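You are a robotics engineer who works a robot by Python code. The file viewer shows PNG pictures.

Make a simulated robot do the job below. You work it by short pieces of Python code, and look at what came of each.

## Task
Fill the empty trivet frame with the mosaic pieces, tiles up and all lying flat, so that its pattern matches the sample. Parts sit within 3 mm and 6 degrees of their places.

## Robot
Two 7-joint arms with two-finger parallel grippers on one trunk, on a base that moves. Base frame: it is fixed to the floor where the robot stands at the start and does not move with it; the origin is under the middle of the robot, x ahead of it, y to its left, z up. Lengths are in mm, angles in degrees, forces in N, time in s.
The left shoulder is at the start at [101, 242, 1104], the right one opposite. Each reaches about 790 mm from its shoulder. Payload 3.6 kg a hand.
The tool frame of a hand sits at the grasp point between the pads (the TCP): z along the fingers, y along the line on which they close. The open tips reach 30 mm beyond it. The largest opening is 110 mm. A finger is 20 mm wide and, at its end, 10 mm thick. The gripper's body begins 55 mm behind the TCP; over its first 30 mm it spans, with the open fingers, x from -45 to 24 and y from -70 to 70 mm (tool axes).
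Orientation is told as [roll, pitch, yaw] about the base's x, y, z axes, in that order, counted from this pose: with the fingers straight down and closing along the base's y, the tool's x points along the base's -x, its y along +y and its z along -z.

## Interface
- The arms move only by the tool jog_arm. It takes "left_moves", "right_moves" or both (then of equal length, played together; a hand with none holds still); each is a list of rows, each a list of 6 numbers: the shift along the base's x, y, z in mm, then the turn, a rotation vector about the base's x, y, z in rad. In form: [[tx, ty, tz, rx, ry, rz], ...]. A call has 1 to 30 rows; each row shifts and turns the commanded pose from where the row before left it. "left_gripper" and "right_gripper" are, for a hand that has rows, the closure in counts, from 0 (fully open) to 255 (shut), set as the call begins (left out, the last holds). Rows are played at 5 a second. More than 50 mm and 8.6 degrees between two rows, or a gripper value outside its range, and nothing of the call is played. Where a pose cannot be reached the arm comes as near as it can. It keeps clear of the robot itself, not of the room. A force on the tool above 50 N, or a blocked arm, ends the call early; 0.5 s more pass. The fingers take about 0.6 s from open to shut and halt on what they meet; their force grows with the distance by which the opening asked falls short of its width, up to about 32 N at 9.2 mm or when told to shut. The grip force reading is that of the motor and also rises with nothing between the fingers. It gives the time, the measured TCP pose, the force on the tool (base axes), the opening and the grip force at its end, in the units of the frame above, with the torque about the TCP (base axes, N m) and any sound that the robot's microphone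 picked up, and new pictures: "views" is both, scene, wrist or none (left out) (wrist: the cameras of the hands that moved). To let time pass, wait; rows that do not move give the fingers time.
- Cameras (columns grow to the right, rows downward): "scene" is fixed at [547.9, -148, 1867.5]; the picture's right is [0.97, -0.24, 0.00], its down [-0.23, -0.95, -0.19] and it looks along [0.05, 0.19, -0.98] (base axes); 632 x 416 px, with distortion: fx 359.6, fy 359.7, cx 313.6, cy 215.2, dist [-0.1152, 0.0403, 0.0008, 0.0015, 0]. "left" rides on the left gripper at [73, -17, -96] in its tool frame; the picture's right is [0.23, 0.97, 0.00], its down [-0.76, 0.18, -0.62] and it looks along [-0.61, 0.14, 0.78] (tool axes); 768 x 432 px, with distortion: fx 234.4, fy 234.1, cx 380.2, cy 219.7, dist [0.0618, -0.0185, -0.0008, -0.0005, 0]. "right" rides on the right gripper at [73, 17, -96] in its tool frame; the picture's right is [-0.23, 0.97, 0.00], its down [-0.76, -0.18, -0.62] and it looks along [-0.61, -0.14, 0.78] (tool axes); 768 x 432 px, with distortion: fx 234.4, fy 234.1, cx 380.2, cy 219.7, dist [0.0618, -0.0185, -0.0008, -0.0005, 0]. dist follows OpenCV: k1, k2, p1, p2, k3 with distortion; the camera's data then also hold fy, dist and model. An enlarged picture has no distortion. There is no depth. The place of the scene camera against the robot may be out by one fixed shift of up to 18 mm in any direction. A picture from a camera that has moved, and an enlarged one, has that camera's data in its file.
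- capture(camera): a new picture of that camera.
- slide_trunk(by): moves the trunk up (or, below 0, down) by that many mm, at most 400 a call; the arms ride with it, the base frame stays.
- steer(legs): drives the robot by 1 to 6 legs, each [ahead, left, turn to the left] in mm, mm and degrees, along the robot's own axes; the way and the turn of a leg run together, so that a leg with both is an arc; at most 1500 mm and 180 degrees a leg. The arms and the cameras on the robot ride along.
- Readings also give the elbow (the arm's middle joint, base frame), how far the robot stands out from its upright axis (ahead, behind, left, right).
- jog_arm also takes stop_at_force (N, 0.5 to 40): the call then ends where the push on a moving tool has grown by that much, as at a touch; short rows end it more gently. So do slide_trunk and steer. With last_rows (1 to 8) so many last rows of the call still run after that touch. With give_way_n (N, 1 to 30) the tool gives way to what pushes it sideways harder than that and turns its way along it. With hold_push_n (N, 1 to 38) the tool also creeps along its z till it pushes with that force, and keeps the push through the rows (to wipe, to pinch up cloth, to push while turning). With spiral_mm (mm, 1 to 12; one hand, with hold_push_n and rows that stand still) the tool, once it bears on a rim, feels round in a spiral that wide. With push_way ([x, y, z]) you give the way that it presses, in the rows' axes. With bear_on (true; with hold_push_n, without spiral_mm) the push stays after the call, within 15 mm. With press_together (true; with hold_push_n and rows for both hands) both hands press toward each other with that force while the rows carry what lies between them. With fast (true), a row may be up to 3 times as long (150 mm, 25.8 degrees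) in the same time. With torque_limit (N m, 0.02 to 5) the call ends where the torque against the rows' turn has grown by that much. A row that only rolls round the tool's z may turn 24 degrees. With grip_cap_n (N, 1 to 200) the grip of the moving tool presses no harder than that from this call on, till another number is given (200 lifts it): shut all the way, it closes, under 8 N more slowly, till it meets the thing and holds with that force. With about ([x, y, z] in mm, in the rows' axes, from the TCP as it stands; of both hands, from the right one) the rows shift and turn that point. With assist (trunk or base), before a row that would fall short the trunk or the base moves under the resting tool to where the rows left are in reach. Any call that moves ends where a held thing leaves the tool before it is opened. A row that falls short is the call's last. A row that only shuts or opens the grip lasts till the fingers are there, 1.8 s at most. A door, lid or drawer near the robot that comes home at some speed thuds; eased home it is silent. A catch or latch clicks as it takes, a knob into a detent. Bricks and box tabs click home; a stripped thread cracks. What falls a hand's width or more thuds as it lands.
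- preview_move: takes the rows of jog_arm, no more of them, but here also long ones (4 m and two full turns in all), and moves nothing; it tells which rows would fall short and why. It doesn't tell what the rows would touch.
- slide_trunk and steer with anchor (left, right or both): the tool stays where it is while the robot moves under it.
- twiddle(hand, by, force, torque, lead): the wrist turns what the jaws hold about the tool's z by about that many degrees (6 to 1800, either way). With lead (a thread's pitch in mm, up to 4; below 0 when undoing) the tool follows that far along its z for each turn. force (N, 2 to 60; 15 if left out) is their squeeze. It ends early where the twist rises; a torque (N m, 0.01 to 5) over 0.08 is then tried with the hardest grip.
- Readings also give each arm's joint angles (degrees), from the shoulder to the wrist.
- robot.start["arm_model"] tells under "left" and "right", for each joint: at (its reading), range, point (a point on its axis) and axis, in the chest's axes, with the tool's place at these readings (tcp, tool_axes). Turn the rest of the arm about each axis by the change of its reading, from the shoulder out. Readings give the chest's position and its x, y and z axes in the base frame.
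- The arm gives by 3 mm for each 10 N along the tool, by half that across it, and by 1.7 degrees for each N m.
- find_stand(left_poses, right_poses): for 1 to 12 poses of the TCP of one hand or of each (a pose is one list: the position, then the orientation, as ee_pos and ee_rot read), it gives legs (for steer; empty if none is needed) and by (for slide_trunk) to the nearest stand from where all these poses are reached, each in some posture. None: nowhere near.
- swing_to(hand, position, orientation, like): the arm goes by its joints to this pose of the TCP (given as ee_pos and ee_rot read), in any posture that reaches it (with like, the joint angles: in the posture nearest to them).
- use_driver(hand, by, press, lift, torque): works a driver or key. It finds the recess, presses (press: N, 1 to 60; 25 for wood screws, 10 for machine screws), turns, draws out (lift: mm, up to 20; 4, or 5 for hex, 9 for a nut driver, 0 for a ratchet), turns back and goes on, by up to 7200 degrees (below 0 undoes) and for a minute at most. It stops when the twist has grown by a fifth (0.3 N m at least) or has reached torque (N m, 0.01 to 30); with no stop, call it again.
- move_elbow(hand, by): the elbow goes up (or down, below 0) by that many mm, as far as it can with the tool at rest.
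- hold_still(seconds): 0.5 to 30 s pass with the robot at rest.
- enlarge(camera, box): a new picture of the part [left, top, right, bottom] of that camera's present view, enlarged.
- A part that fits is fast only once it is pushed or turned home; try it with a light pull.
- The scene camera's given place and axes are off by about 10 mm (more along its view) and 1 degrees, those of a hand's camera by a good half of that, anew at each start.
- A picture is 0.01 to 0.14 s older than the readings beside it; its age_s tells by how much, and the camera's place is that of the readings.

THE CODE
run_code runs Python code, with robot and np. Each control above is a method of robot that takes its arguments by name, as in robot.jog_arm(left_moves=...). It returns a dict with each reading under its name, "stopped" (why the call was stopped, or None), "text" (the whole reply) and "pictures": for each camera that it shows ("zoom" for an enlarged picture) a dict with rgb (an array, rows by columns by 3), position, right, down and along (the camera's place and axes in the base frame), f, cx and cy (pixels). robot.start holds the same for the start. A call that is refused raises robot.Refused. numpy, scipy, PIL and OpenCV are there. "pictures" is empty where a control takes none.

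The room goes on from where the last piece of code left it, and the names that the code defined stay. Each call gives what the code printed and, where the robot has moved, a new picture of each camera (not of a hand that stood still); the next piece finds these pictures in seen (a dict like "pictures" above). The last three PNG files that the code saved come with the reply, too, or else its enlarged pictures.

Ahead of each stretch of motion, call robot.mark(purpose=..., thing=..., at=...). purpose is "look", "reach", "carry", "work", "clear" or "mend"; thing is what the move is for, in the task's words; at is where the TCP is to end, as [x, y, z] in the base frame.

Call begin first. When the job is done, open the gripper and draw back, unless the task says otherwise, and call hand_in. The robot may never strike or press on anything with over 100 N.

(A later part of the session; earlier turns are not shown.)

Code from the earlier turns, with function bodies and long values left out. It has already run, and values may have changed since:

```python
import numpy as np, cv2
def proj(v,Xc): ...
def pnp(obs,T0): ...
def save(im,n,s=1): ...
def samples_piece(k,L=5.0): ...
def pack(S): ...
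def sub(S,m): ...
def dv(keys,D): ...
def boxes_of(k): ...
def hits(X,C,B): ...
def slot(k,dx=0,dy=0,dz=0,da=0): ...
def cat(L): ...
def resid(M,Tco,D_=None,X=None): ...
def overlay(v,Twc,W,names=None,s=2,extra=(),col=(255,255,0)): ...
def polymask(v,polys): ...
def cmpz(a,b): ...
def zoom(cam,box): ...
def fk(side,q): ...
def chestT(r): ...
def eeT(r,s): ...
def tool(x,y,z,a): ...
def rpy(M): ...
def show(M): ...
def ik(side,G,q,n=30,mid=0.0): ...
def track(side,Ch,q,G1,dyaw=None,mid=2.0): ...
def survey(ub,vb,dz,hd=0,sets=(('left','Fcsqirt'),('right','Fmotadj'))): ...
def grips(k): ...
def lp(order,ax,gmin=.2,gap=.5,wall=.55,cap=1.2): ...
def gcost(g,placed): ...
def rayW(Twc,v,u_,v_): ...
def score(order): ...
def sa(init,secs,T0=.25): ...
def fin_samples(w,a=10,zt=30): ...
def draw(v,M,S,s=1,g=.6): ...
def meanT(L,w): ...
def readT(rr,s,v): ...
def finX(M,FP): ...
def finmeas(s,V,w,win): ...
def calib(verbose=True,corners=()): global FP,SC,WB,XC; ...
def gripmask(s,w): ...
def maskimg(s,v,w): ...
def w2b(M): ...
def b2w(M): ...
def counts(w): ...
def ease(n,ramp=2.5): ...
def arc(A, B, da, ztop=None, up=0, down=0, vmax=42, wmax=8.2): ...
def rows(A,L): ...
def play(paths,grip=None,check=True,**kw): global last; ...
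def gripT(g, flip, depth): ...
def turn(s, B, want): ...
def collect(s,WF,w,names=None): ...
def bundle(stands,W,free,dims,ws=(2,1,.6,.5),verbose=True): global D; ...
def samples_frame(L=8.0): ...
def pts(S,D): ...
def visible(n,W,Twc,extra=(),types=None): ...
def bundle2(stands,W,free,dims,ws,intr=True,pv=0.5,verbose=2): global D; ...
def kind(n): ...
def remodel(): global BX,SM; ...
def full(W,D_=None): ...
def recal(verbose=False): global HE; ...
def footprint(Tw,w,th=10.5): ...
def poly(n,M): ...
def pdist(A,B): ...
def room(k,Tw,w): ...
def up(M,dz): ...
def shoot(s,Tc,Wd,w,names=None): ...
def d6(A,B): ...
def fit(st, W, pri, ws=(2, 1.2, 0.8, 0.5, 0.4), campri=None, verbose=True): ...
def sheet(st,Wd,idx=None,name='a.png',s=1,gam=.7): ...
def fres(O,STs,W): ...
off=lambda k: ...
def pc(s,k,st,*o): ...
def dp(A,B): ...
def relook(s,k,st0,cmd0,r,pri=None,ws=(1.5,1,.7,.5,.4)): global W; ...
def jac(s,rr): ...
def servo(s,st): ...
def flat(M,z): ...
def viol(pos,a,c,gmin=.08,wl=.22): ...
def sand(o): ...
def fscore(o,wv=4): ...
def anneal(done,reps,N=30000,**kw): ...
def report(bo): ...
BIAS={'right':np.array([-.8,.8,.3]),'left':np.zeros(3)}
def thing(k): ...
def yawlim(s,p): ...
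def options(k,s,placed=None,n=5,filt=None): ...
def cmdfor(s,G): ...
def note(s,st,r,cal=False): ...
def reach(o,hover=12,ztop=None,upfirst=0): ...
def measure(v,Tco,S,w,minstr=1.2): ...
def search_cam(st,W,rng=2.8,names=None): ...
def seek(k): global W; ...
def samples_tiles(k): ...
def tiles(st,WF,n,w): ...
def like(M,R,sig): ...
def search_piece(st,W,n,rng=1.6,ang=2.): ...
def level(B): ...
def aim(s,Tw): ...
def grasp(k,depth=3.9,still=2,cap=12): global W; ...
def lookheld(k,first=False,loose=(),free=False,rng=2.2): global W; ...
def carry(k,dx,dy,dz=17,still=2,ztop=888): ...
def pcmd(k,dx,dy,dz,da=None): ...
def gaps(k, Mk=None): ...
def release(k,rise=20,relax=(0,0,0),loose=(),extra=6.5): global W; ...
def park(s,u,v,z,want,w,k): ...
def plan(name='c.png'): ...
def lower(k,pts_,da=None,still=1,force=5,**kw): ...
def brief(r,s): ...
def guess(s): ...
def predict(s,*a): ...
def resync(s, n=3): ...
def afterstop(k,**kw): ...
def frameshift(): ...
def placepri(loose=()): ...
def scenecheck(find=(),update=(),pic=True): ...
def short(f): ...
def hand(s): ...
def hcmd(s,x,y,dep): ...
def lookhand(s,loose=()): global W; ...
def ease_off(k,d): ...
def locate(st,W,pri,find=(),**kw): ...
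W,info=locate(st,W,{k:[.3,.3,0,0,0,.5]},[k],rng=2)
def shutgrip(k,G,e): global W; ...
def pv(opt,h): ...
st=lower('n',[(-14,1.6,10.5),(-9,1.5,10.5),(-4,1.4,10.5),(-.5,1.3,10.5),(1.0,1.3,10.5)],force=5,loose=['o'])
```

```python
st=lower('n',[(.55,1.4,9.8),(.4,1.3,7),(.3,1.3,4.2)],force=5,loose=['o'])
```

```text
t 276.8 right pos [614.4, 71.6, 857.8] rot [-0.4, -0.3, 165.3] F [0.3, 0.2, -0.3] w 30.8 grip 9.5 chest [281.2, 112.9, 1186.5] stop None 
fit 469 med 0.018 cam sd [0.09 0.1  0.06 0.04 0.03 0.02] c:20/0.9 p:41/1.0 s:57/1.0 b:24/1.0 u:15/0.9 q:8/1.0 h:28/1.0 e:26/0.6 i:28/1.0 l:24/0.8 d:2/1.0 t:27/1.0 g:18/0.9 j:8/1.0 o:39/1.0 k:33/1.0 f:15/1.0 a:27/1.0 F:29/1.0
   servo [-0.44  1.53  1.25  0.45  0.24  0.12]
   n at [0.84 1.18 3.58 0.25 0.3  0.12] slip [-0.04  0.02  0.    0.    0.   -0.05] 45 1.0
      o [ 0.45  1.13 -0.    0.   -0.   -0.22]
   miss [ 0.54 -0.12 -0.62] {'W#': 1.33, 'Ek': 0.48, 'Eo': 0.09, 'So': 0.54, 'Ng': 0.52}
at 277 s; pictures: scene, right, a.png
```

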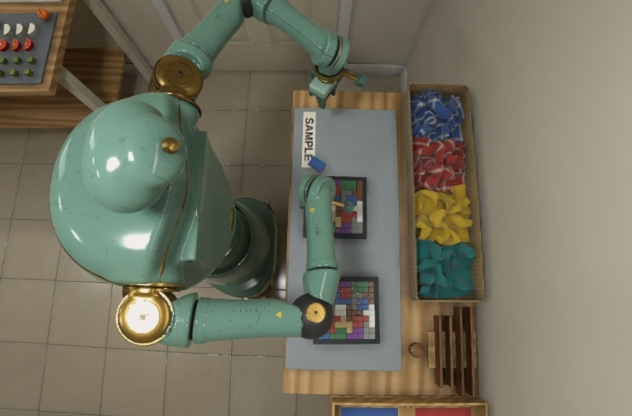

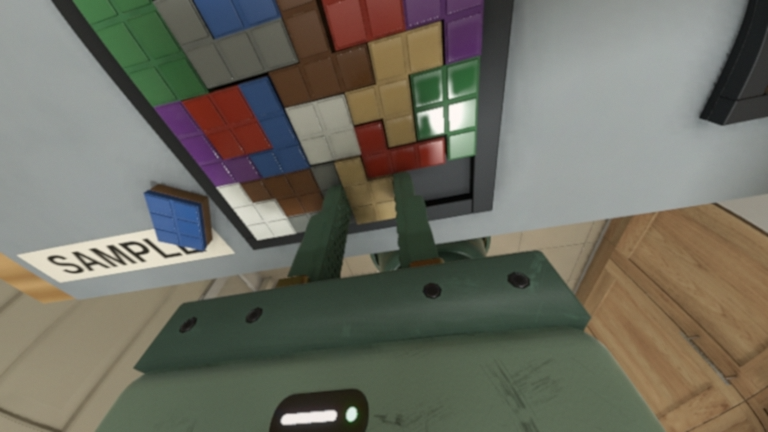

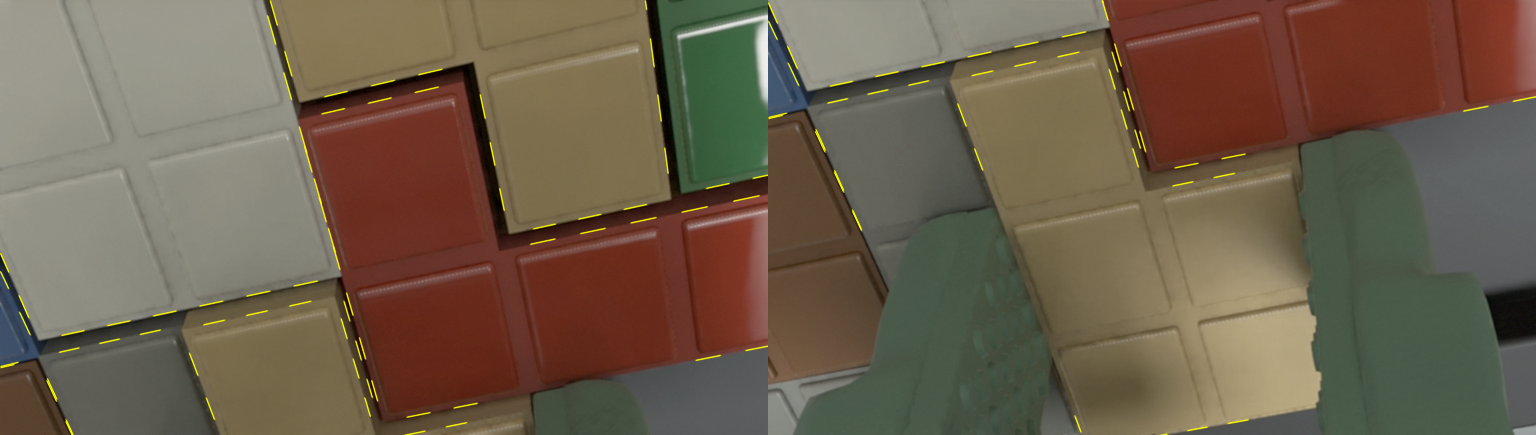

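```python
st=release('n',rise=16,relax=(0,0,.6),loose=['o'],extra=5.5)
park('right',640,-170,985,-180,100,'n')
print(scenecheck(find='gnot',update='gnotpke'))
o=options('s','left',n=4)
W_=W['s'].copy();W['s']=W['F']@slot('s',0,0);print(gaps('s'));W['s']=W_
```

```text
t 278.4 right pos [613.0, 72.2, 874.8] rot [-0.4, -0.3, 165.3] F [0.3, 0.2, 0.0] w 38.0 grip 0.0 chest [281.2, 112.8, 1186.5] stop None 
fit 623 med 0.02 cam sd [0.07 0.1  0.05 0.04 0.02 0.01] c:19/1.0 p:39/1.0 s:56/1.0 b:26/1.0 u:15/1.0 q:9/1.0 h:31/1.0 e:36/0.7 i:26/1.0 l:23/0.9 d:1/1.0 t:26/1.0 n:65/1.0 g:53/1.0 j:2/1.0 o:64/0.9 k:37/1.0 f:18/1.0 a:24/1.0 F:40/1.0
   servo [-0.83  1.01  1.57  0.5   0.2   0.13]
  laid n [ 0.28  1.2  -0.    0.    0.    0.19] flatness [-0.    0.01 -0.03  0.02 -0.07 -0.02] {'W#': 0.75, 'Ek': 1.03, 'Eo': 0.62, 'So': 0.56, 'Ng': 0.6}
      o [ 0.43  1.13 -0.    0.   -0.   -0.23]
t 281.2 right pos [577.7, -324.4, 986.9] rot [-0.3, -0.3, 165.3] F [0.4, 0.5, -0.8] w 100.6 grip 0.0 chest [281.2, 114.0, 1189.0] stop None 
{'a': [-0.56, 0.51, -0.1], 'b': [-1.23, 0.32, -0.05], 'f': [-1.53, 0.5, 1.32], 'h': [-0.9, 0.8, 1.02], 'e': [-0.66, 0.77, 0.75], 'g': [-0.04, 1.27, 0.13], 'c': [-1.84, 0.42, -0.23], 'i': [0.24, 0.56, 1.22], 'd': [0.42, 0.4, -0.04], 'j': [-0.07, 0.69, 1.23], 'm': [0.48, 0.9, -0.11], 'r': [0.55, -0.59, -0.06], 'u': [0.99, -0.58, 0.02], 'q': [1.01, -1.17, -0.02], 'l': [1.07, 0.59, 0.81], 'p': [1.36, 0.27, -0.16], 'k': [0.91, 0.35, -0.22], 'o': [0.49, 1.58, 0.2], 't': [1.89, -0.29, -0.64], 'n': [0.27, 0.89, 0.19]}
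s left limits [-276.   68.] [-297.   47.]
  0 cost 1.15 ax 0 c [0. 0.] w 32 ov 20 drop True sym 0 pick -212 place -270 room (8.2, 'F')
  1 cost 1.31 ax 0 c [0. 0.] w 32 ov 20 drop True sym 180 pick -212 place -90 room (8.2, 'F')
  2 cost 1.52 ax 1 c [0. 0.] w 48 ov 20 drop True sym 0 pick -122 place -180 room (9.9, 'F')
  3 cost 1.59 ax 0 c [0. 0.] w 32 ov 20 drop True sym 0 pick -32 place -90 room (8.2, 'F')
{'W#': 0.52, 'Eo': 0.97, 'Et': 2.23, 'S#': 0.52, 'Nn': 1.32}
at 281 s; pictures: scene, right, c.png
```

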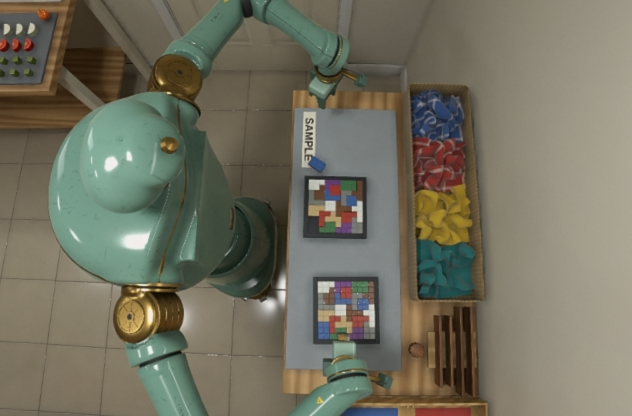

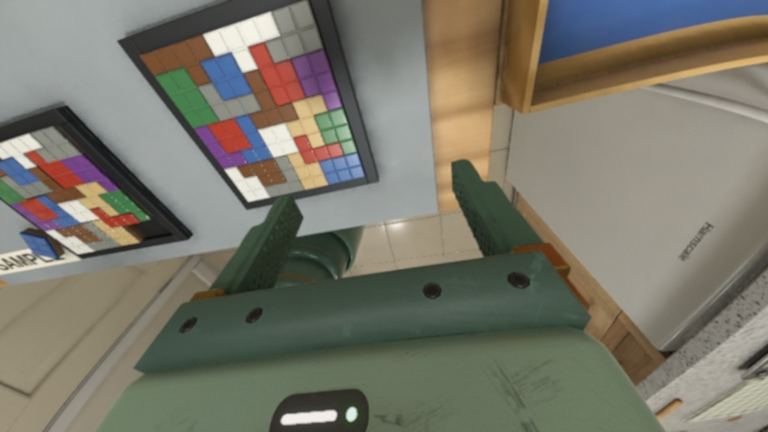

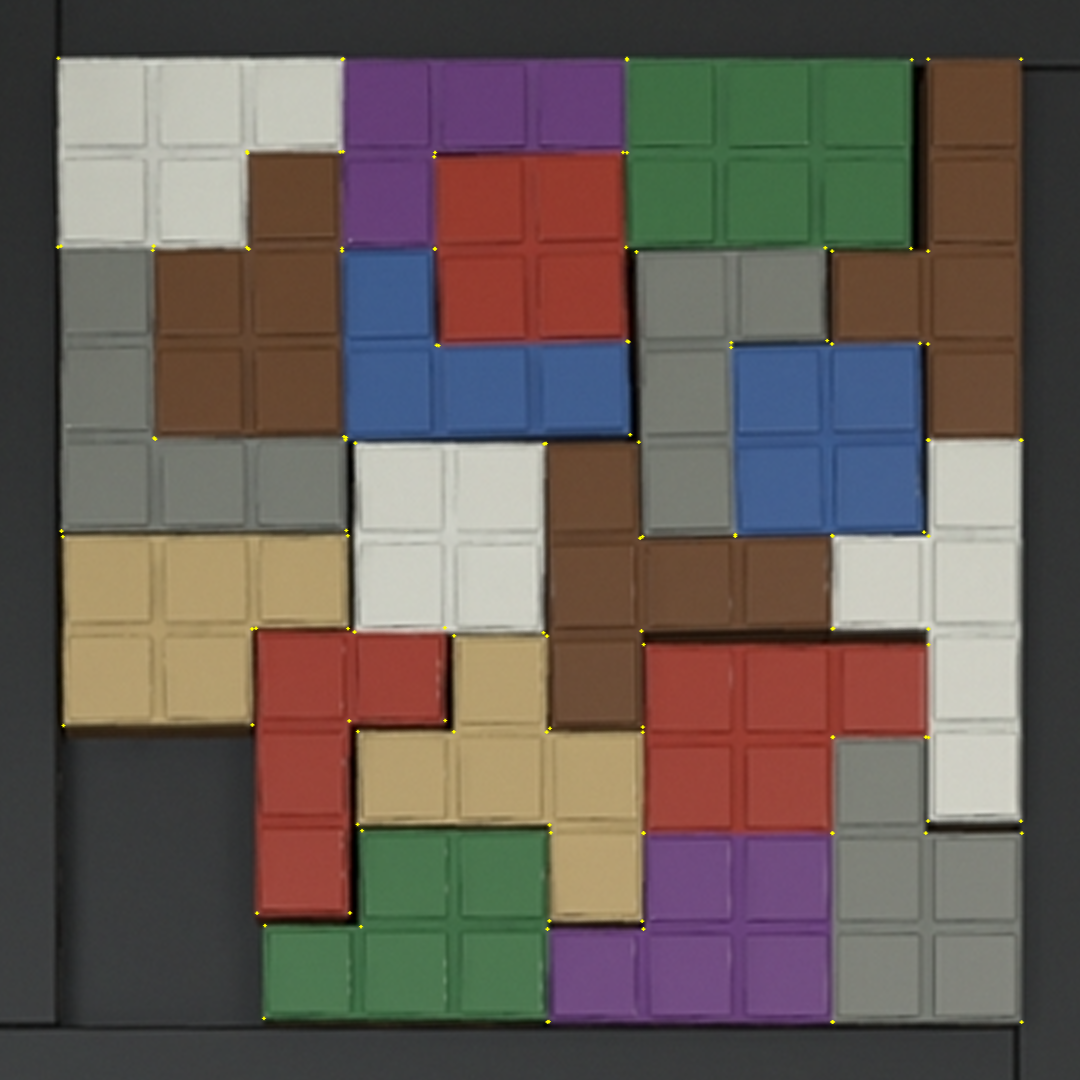

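```python
W['o']=W['F']@slot('o',.45,1.1,0,-.2);W['n']=W['F']@slot('n',.28,1.15,0,.19);W['t']=W['F']@slot('t',1.75,-.1,0,-.4)
reach(o[0],hover=13); grasp('s',depth=2.8,still=1); st=carry('s',-1.3,-1.0,dz=17.5,still=0); print(gaps('s')); sheet(st,W,[0,1],'a.png')
```

```text
t 283.1 left pos [651.7, 213.5, 865.0] rot [0.1, -0.2, 132.2] F [0.2, 0.6, -0.2] w 40.8 grip 0.1 chest [281.3, 113.9, 1189.0] stop None 
fit 305 med 0.025 cam sd [0.08 0.15 0.11 0.05 0.04 0.03] p:4/1.0 s:73/1.0 b:26/1.0 h:17/1.0 e:24/0.6 n:30/1.0 g:34/1.0 o:21/1.0 k:14/0.9 f:13/1.0 a:31/1.0 F:18/1.0
   servo [-0.04 -3.03 -0.59  0.07  0.12 -0.03]
   piece seen True [  2.47   0.91 -13.31  -0.04  -0.13  -0.01]
t 284.1 left pos [652.6, 216.4, 849.3] rot [0.0, -0.1, 132.2] F [0.5, -0.4, -0.3] w 40.8 grip 0.0 chest [279.9, 112.7, 1183.6] stop None 
fit 289 med 0.026 cam sd [0.06 0.13 0.1  0.04 0.03 0.03] p:1/1.0 s:74/1.0 b:25/1.0 h:17/1.0 e:28/0.5 n:29/1.0 g:34/1.0 o:11/1.0 k:12/0.9 f:12/1.0 a:30/1.0 F:16/1.0
   servo [ 0.56 -2.72  0.07  0.02  0.03 -0.  ]
   grasp error [ 0.18 -0.65 -0.66 -0.01 -0.04 -0.02]
t 286.0 left pos [651.6, 216.4, 847.7] rot [0.3, -0.3, 132.3] F [-0.9, 0.1, -0.3] w 30.6 grip 9.9 chest [280.3, 112.5, 1183.6] stop None 
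fit 269 med 0.025 cam sd [0.06 0.13 0.1  0.04 0.03 0.03] s:55/1.0 b:25/1.0 h:17/1.0 e:29/0.6 n:29/1.0 g:34/1.0 o:11/1.0 k:12/0.8 f:12/1.0 a:30/1.0 F:15/1.0
   servo [ 0.84 -2.37 -0.94 -0.15  0.27  0.02]
   held [-0.11 -0.27  3.8  -0.3  -0.07  0.6 ] [0.07 0.06 0.   0.   0.   0.12]
t 289.1 left pos [595.5, 32.2, 870.9] rot [0.4, 0.2, 74.6] F [-0.8, -1.4, 0.0] w 30.6 grip 9.3 chest [280.5, 113.8, 1186.7] stop None 
fit 280 med 0.022 cam sd [0.15 0.22 0.1  0.06 0.05 0.03] p:22/1.0 u:32/1.0 q:27/1.0 i:5/1.0 l:25/1.0 r:27/1.0 t:52/0.8 n:13/1.0 g:9/1.0 j:8/0.9 o:6/1.0 m:27/1.0 F:27/0.6
   servo [ 0.41 -1.62 -0.7  -0.08  0.43  0.13]
   s at [ 0.22 -1.71 17.7  -0.26  0.1   0.13] slip [-0.05 -0.01  0.01 -0.    0.    0.  ] 60 1.0
{'W#': 0.69, 'Eo': 0.62, 'Et': 1.84, 'S#': -1.22, 'Nn': 3.32}
at 289 s; pictures: scene, left, a.png
```

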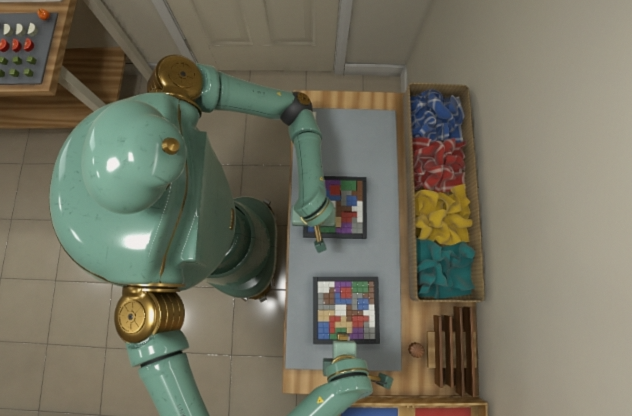

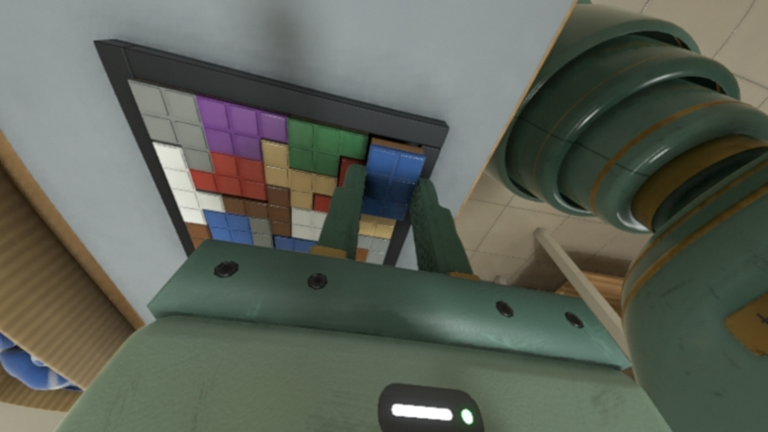

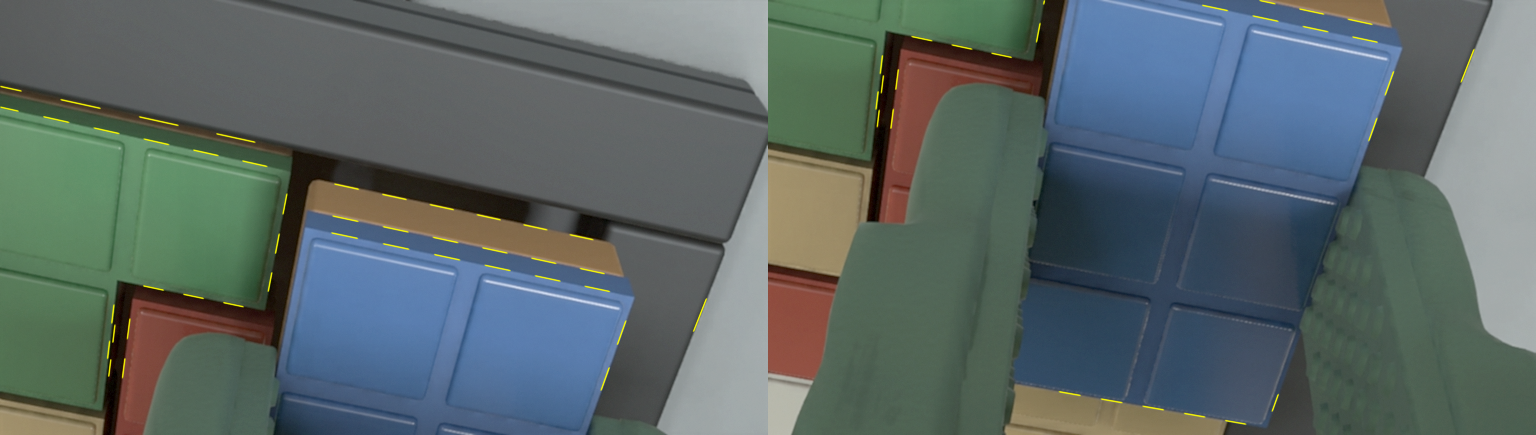

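```python
st=lower('s',[(-.5,-.7,15),(-.5,-.1,11.3),(.5,.45,10.5)],force=5,loose=['o'])
```

```text
t 290.3 left pos [595.8, 34.4, 863.3] rot [0.4, 0.2, 74.7] F [0.6, 0.5, -0.1] w 30.6 grip 10.1 chest [280.4, 113.8, 1186.7] stop None 
fit 253 med 0.016 cam sd [0.15 0.2  0.12 0.06 0.05 0.03] p:22/1.0 u:29/1.0 q:30/1.0 i:3/1.0 l:26/1.0 r:27/1.0 t:40/0.8 n:15/1.0 g:7/1.0 j:6/0.8 o:3/1.0 m:25/1.0 F:20/0.6
   servo [ 0.11 -2.12 -1.13 -0.06  0.42  0.16]
   s at [ 0.34 -0.11 10.08 -0.24  0.09  0.16] slip [-0.05 -0.01  0.01  0.    0.   -0.  ] 60 1.0
      o [ 0.45  1.1   0.   -0.    0.   -0.2 ]
   miss [-0.16 -0.56 -0.42] {'W#': 0.8, 'Eo': 0.48, 'Et': 1.7, 'S#': 0.37, 'Nn': 1.71}
at 290 s; pictures: scene, left, a.png
```

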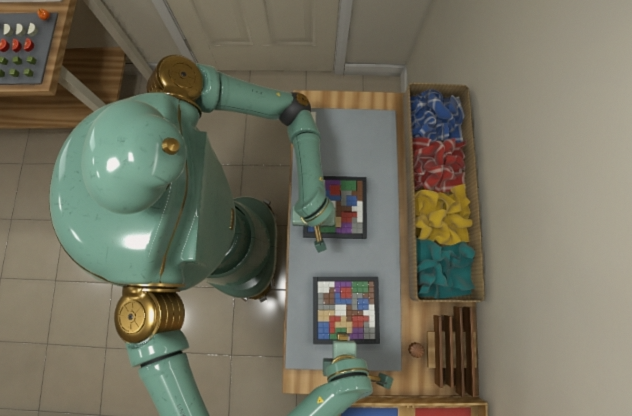

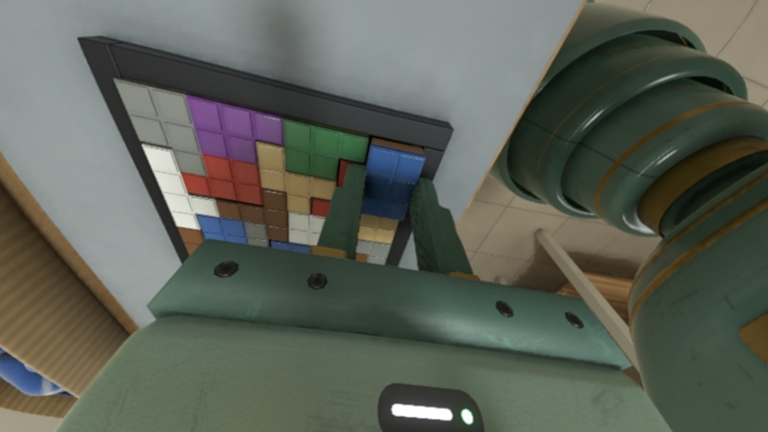

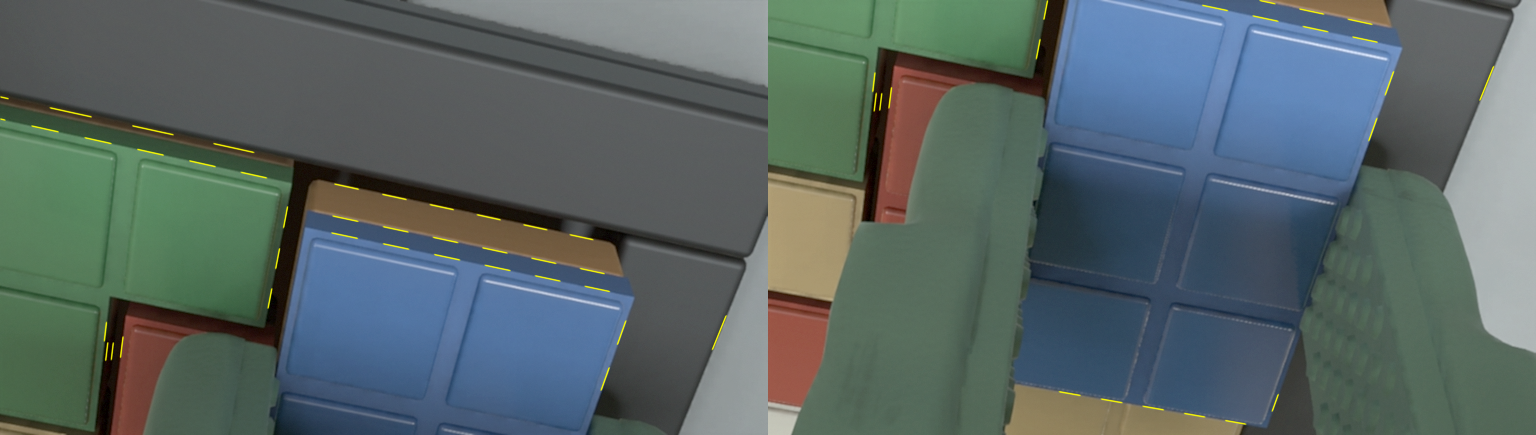

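```python
st=lower('s',[(.45,.65,9.9),(.45,.65,8),(.3,.55,5.4)],force=5)
```

```text
t 291.3 left pos [597.7, 34.6, 859.1] rot [0.5, 0.2, 74.7] F [0.2, 0.6, -0.1] w 30.6 grip 9.4 chest [280.5, 113.8, 1186.6] stop None 
fit 206 med 0.014 cam sd [0.15 0.21 0.12 0.07 0.05 0.04] p:20/1.0 u:30/1.0 q:29/1.0 l:18/1.0 r:27/1.0 t:30/0.8 n:8/1.0 o:3/0.0 m:22/1.0 F:19/0.6
   servo [ 1.11 -2.32 -1.27 -0.05  0.41  0.2 ]
   s at [ 1.32  0.63  5.28 -0.23  0.08  0.2 ] slip [-0.05  0.    0.    0.    0.   -0.  ] 49 1.0
   miss [ 1.02  0.08 -0.12] {'W#': 1.76, 'Eo': -0.47, 'Et': 0.7, 'S#': 1.09, 'Nn': 0.98}
at 291 s; pictures: scene, left, a.png
```

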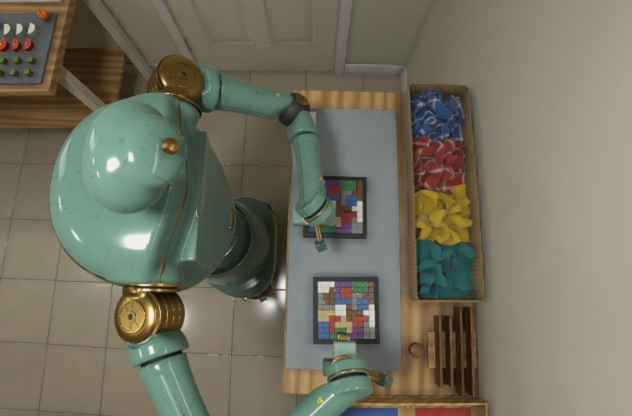

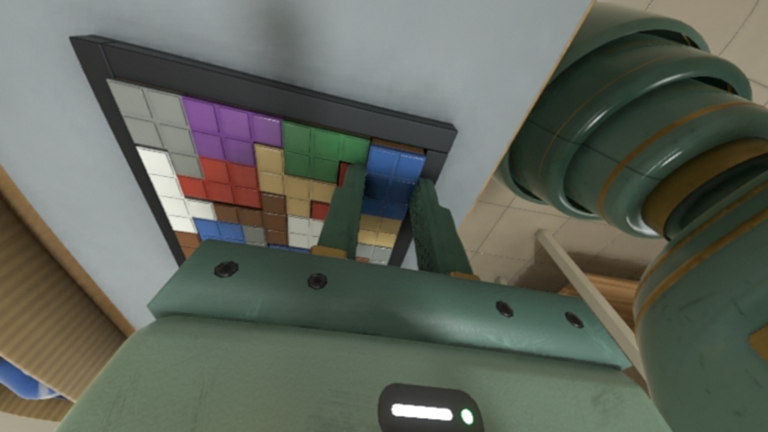

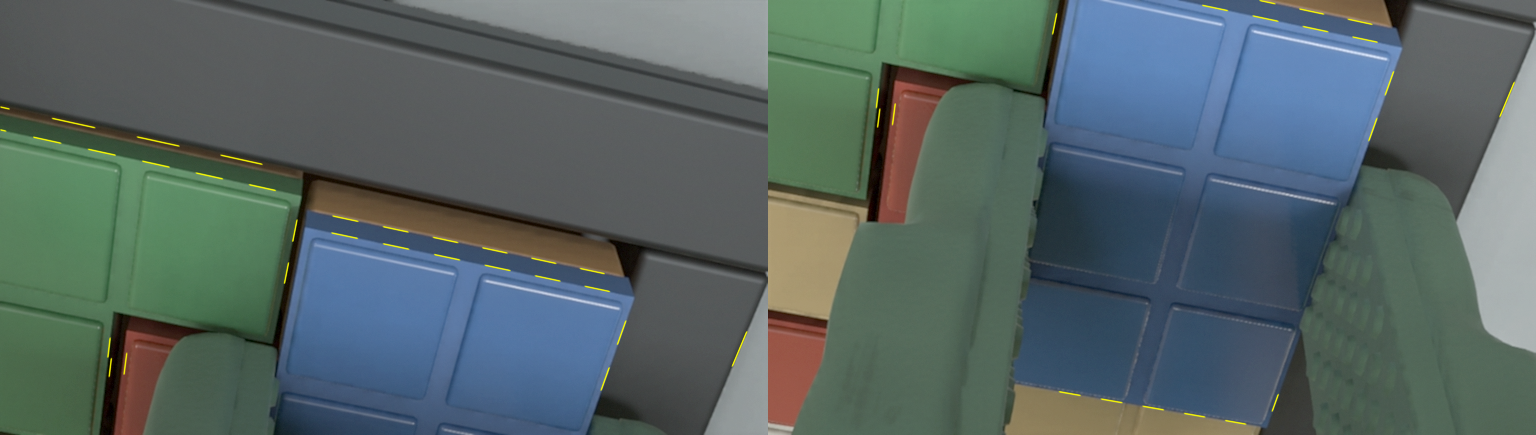

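```python
st=release('s',rise=25,loose=['o','t','n'],extra=6.5)
sheet(st,W,[0,1],'b.png')
```

```text
t 292.9 left pos [595.8, 35.3, 883.7] rot [0.3, 0.2, 74.3] F [-0.2, -0.1, 0.0] w 38.9 grip 0.1 chest [280.4, 113.7, 1186.7] stop None 
fit 462 med 0.016 cam sd [0.16 0.2  0.09 0.05 0.04 0.03] p:25/1.0 s:57/1.0 u:32/1.0 q:30/1.0 e:8/0.8 i:8/1.0 l:29/0.9 r:28/1.0 d:3/1.0 t:49/0.9 n:42/1.0 g:26/1.0 j:16/0.9 o:32/1.0 m:34/1.0 F:43/0.7
   servo [-0.24 -1.82 -0.96 -0.09  0.32 -0.32]
  laid s [ 1.4   0.84 -0.    0.    0.    0.28] flatness [-0.04  0.09 -0.23  0.02 -0.05 -0.01] {'W#': 1.81, 'Eo': -0.12, 'Et': 0.62, 'S#': 1.28, 'Nn': 0.71}
      o [ 0.7   1.06 -0.    0.    0.    0.25]
      t [ 1.67 -0.09 -0.   -0.   -0.   -0.15]
      n [ 0.37  1.08 -0.    0.    0.    0.21]
at 293 s; pictures: scene, left, b.png
```

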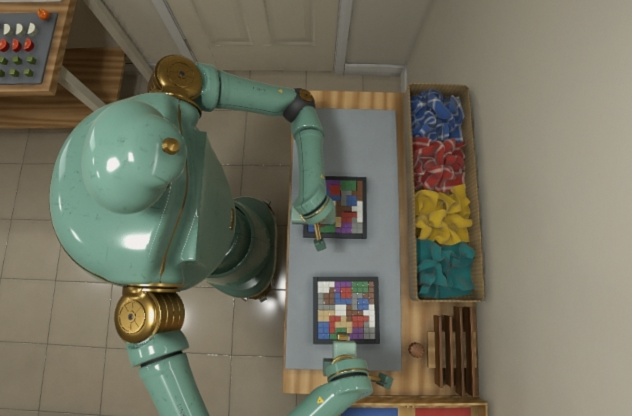

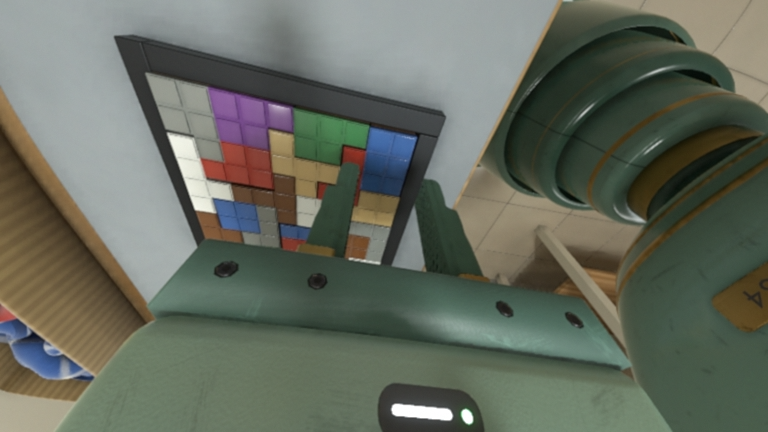

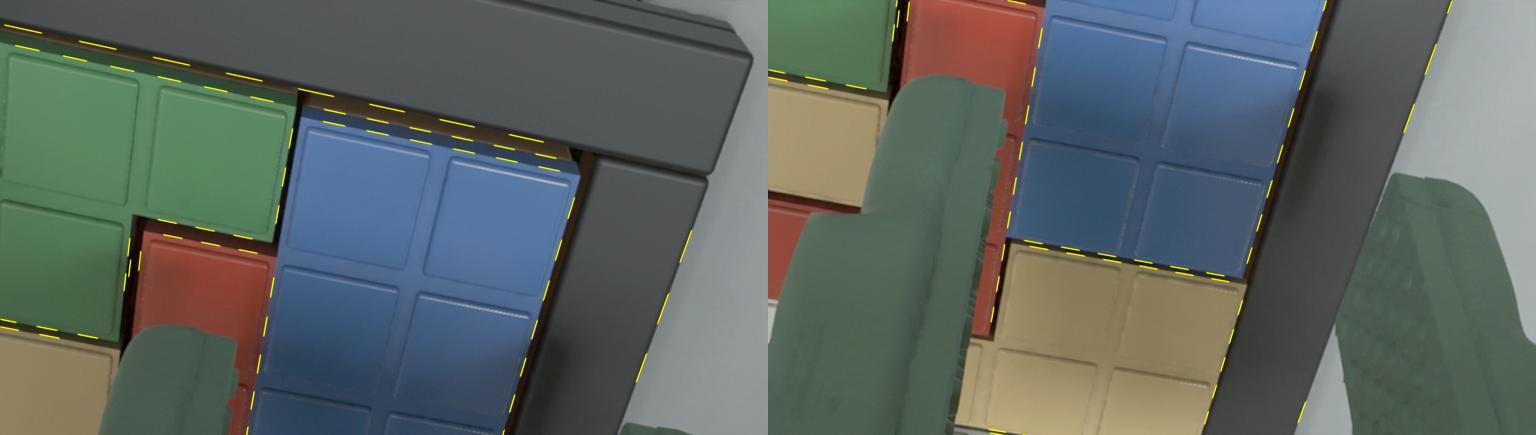

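```python
park('left',630,480,985,-200,100,'s')
res=scenecheck(find='')
for k_ in sorted(res):print(k_,res[k_],round(float(np.hypot(*res[k_][:2])),2))
from PIL import Image
A=zoom('scene',[283,172,388,243])['rgb'];B=zoom('scene',[294,275,399,346])['rgb']
Image.fromarray(np.hstack([A,B])).save('b.png')
Image.fromarray(robot.capture(camera='left')['pictures']['left']['rgb']).save('a.png')
```

```text
t 295.7 left pos [730.9, 303.9, 984.7] rot [0.4, 0.1, 145.1] F [-0.5, -0.5, 0.0] w 100.8 grip 0.1 chest [280.3, 114.0, 1187.1] stop None 
a [-0.56, 0.52, -0.1] 0.76
b [-1.22, 0.33, -0.05] 1.26
c [-1.83, 0.42, -0.22] 1.88
d [0.42, 0.4, -0.04] 0.58
e [-0.65, 0.75, 0.69] 0.99
f [-1.53, 0.51, 1.32] 1.61
g [-0.05, 1.24, 0.11] 1.24
h [-0.9, 0.8, 1.03] 1.2
i [0.24, 0.56, 1.23] 0.61
j [-0.06, 0.7, 1.26] 0.7
k [0.92, 0.32, -0.2] 0.97
l [1.06, 0.58, 0.86] 1.21
m [0.51, 0.92, -0.07] 1.05
n [0.29, 0.93, 0.18] 0.97
o [0.66, 0.87, 0.28] 1.09
p [1.37, 0.24, -0.15] 1.39
q [1.02, -1.16, 0.02] 1.54
r [0.57, -0.6, -0.08] 0.83
s [1.3, 0.86, 0.23] 1.56
t [1.76, -0.21, -0.17] 1.77
u [1.0, -0.61, -0.02] 1.17
at 296 s; pictures: scene, left, c.png, b.png, a.png
```

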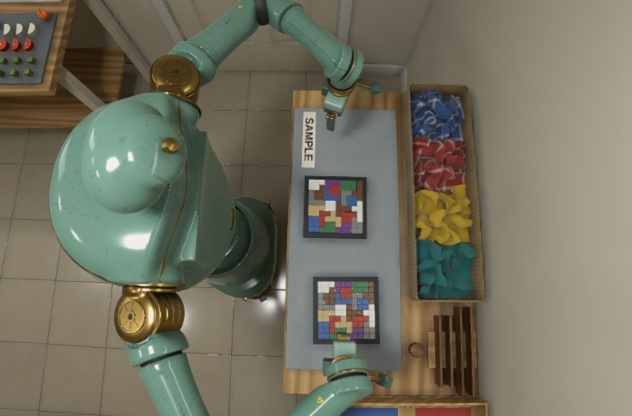

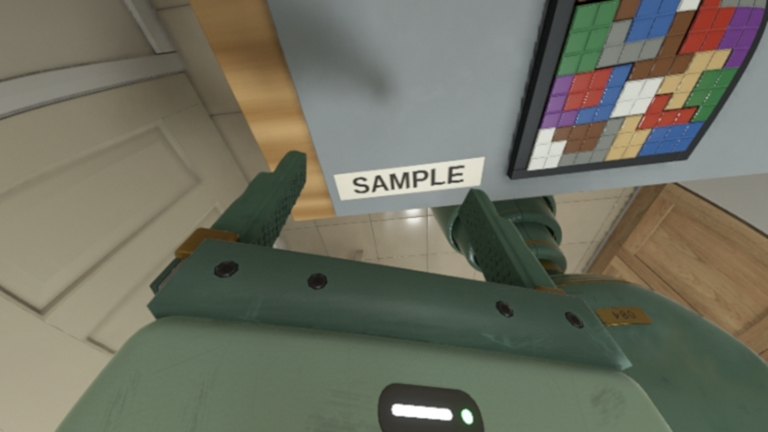

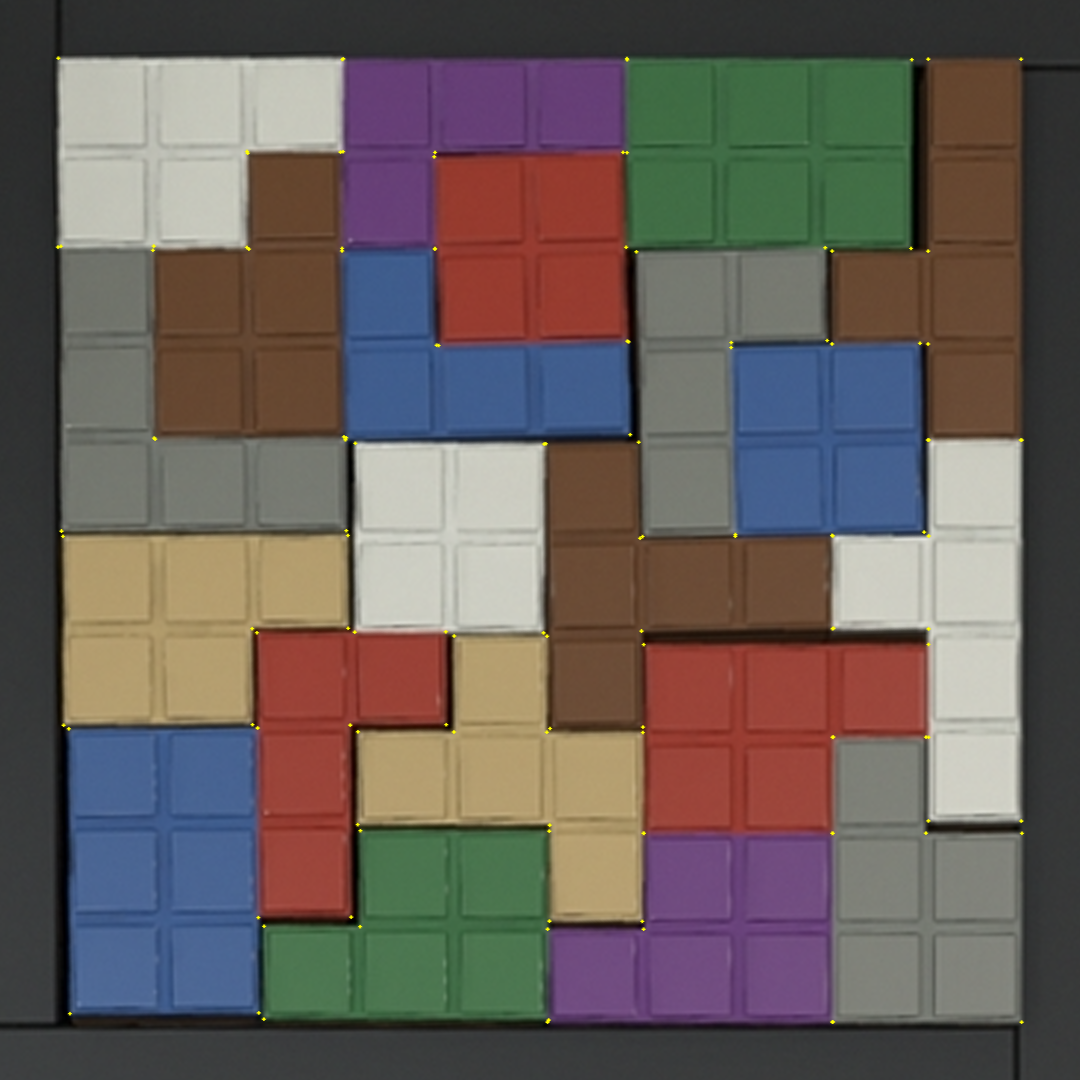

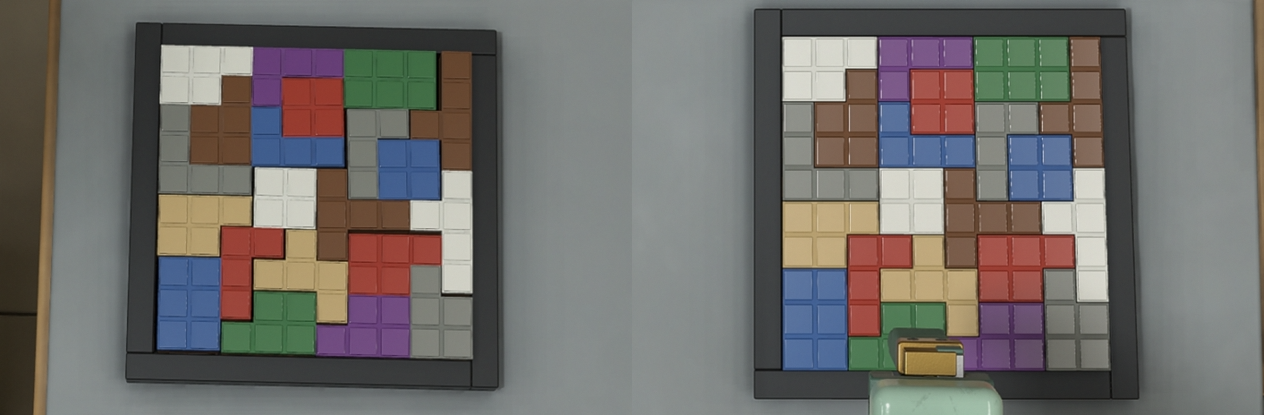

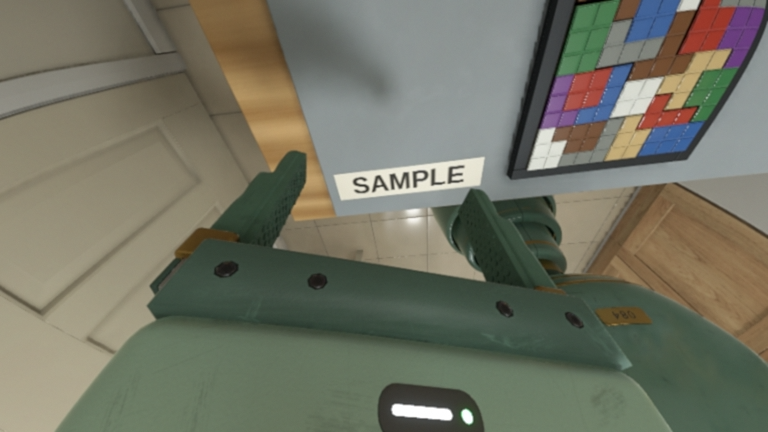

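```python
Image.fromarray(zoom('right',[0,95,290,260])['rgb']).save('a.png')
Image.fromarray(zoom('left',[440,0,768,185])['rgb']).save('b.png')
```

```text
at 296 s; pictures: a.png, b.png
```

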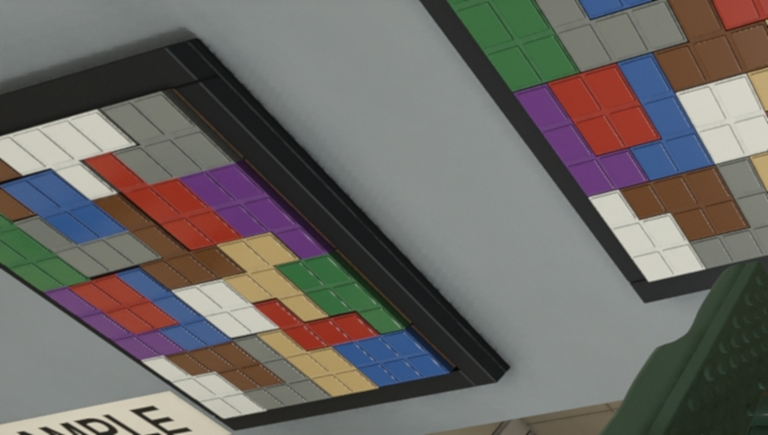

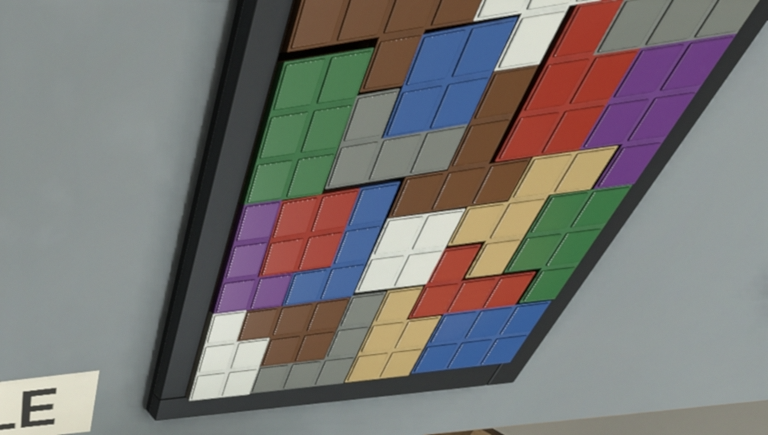

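Request:
hand_in()

```text
Handed in.
```

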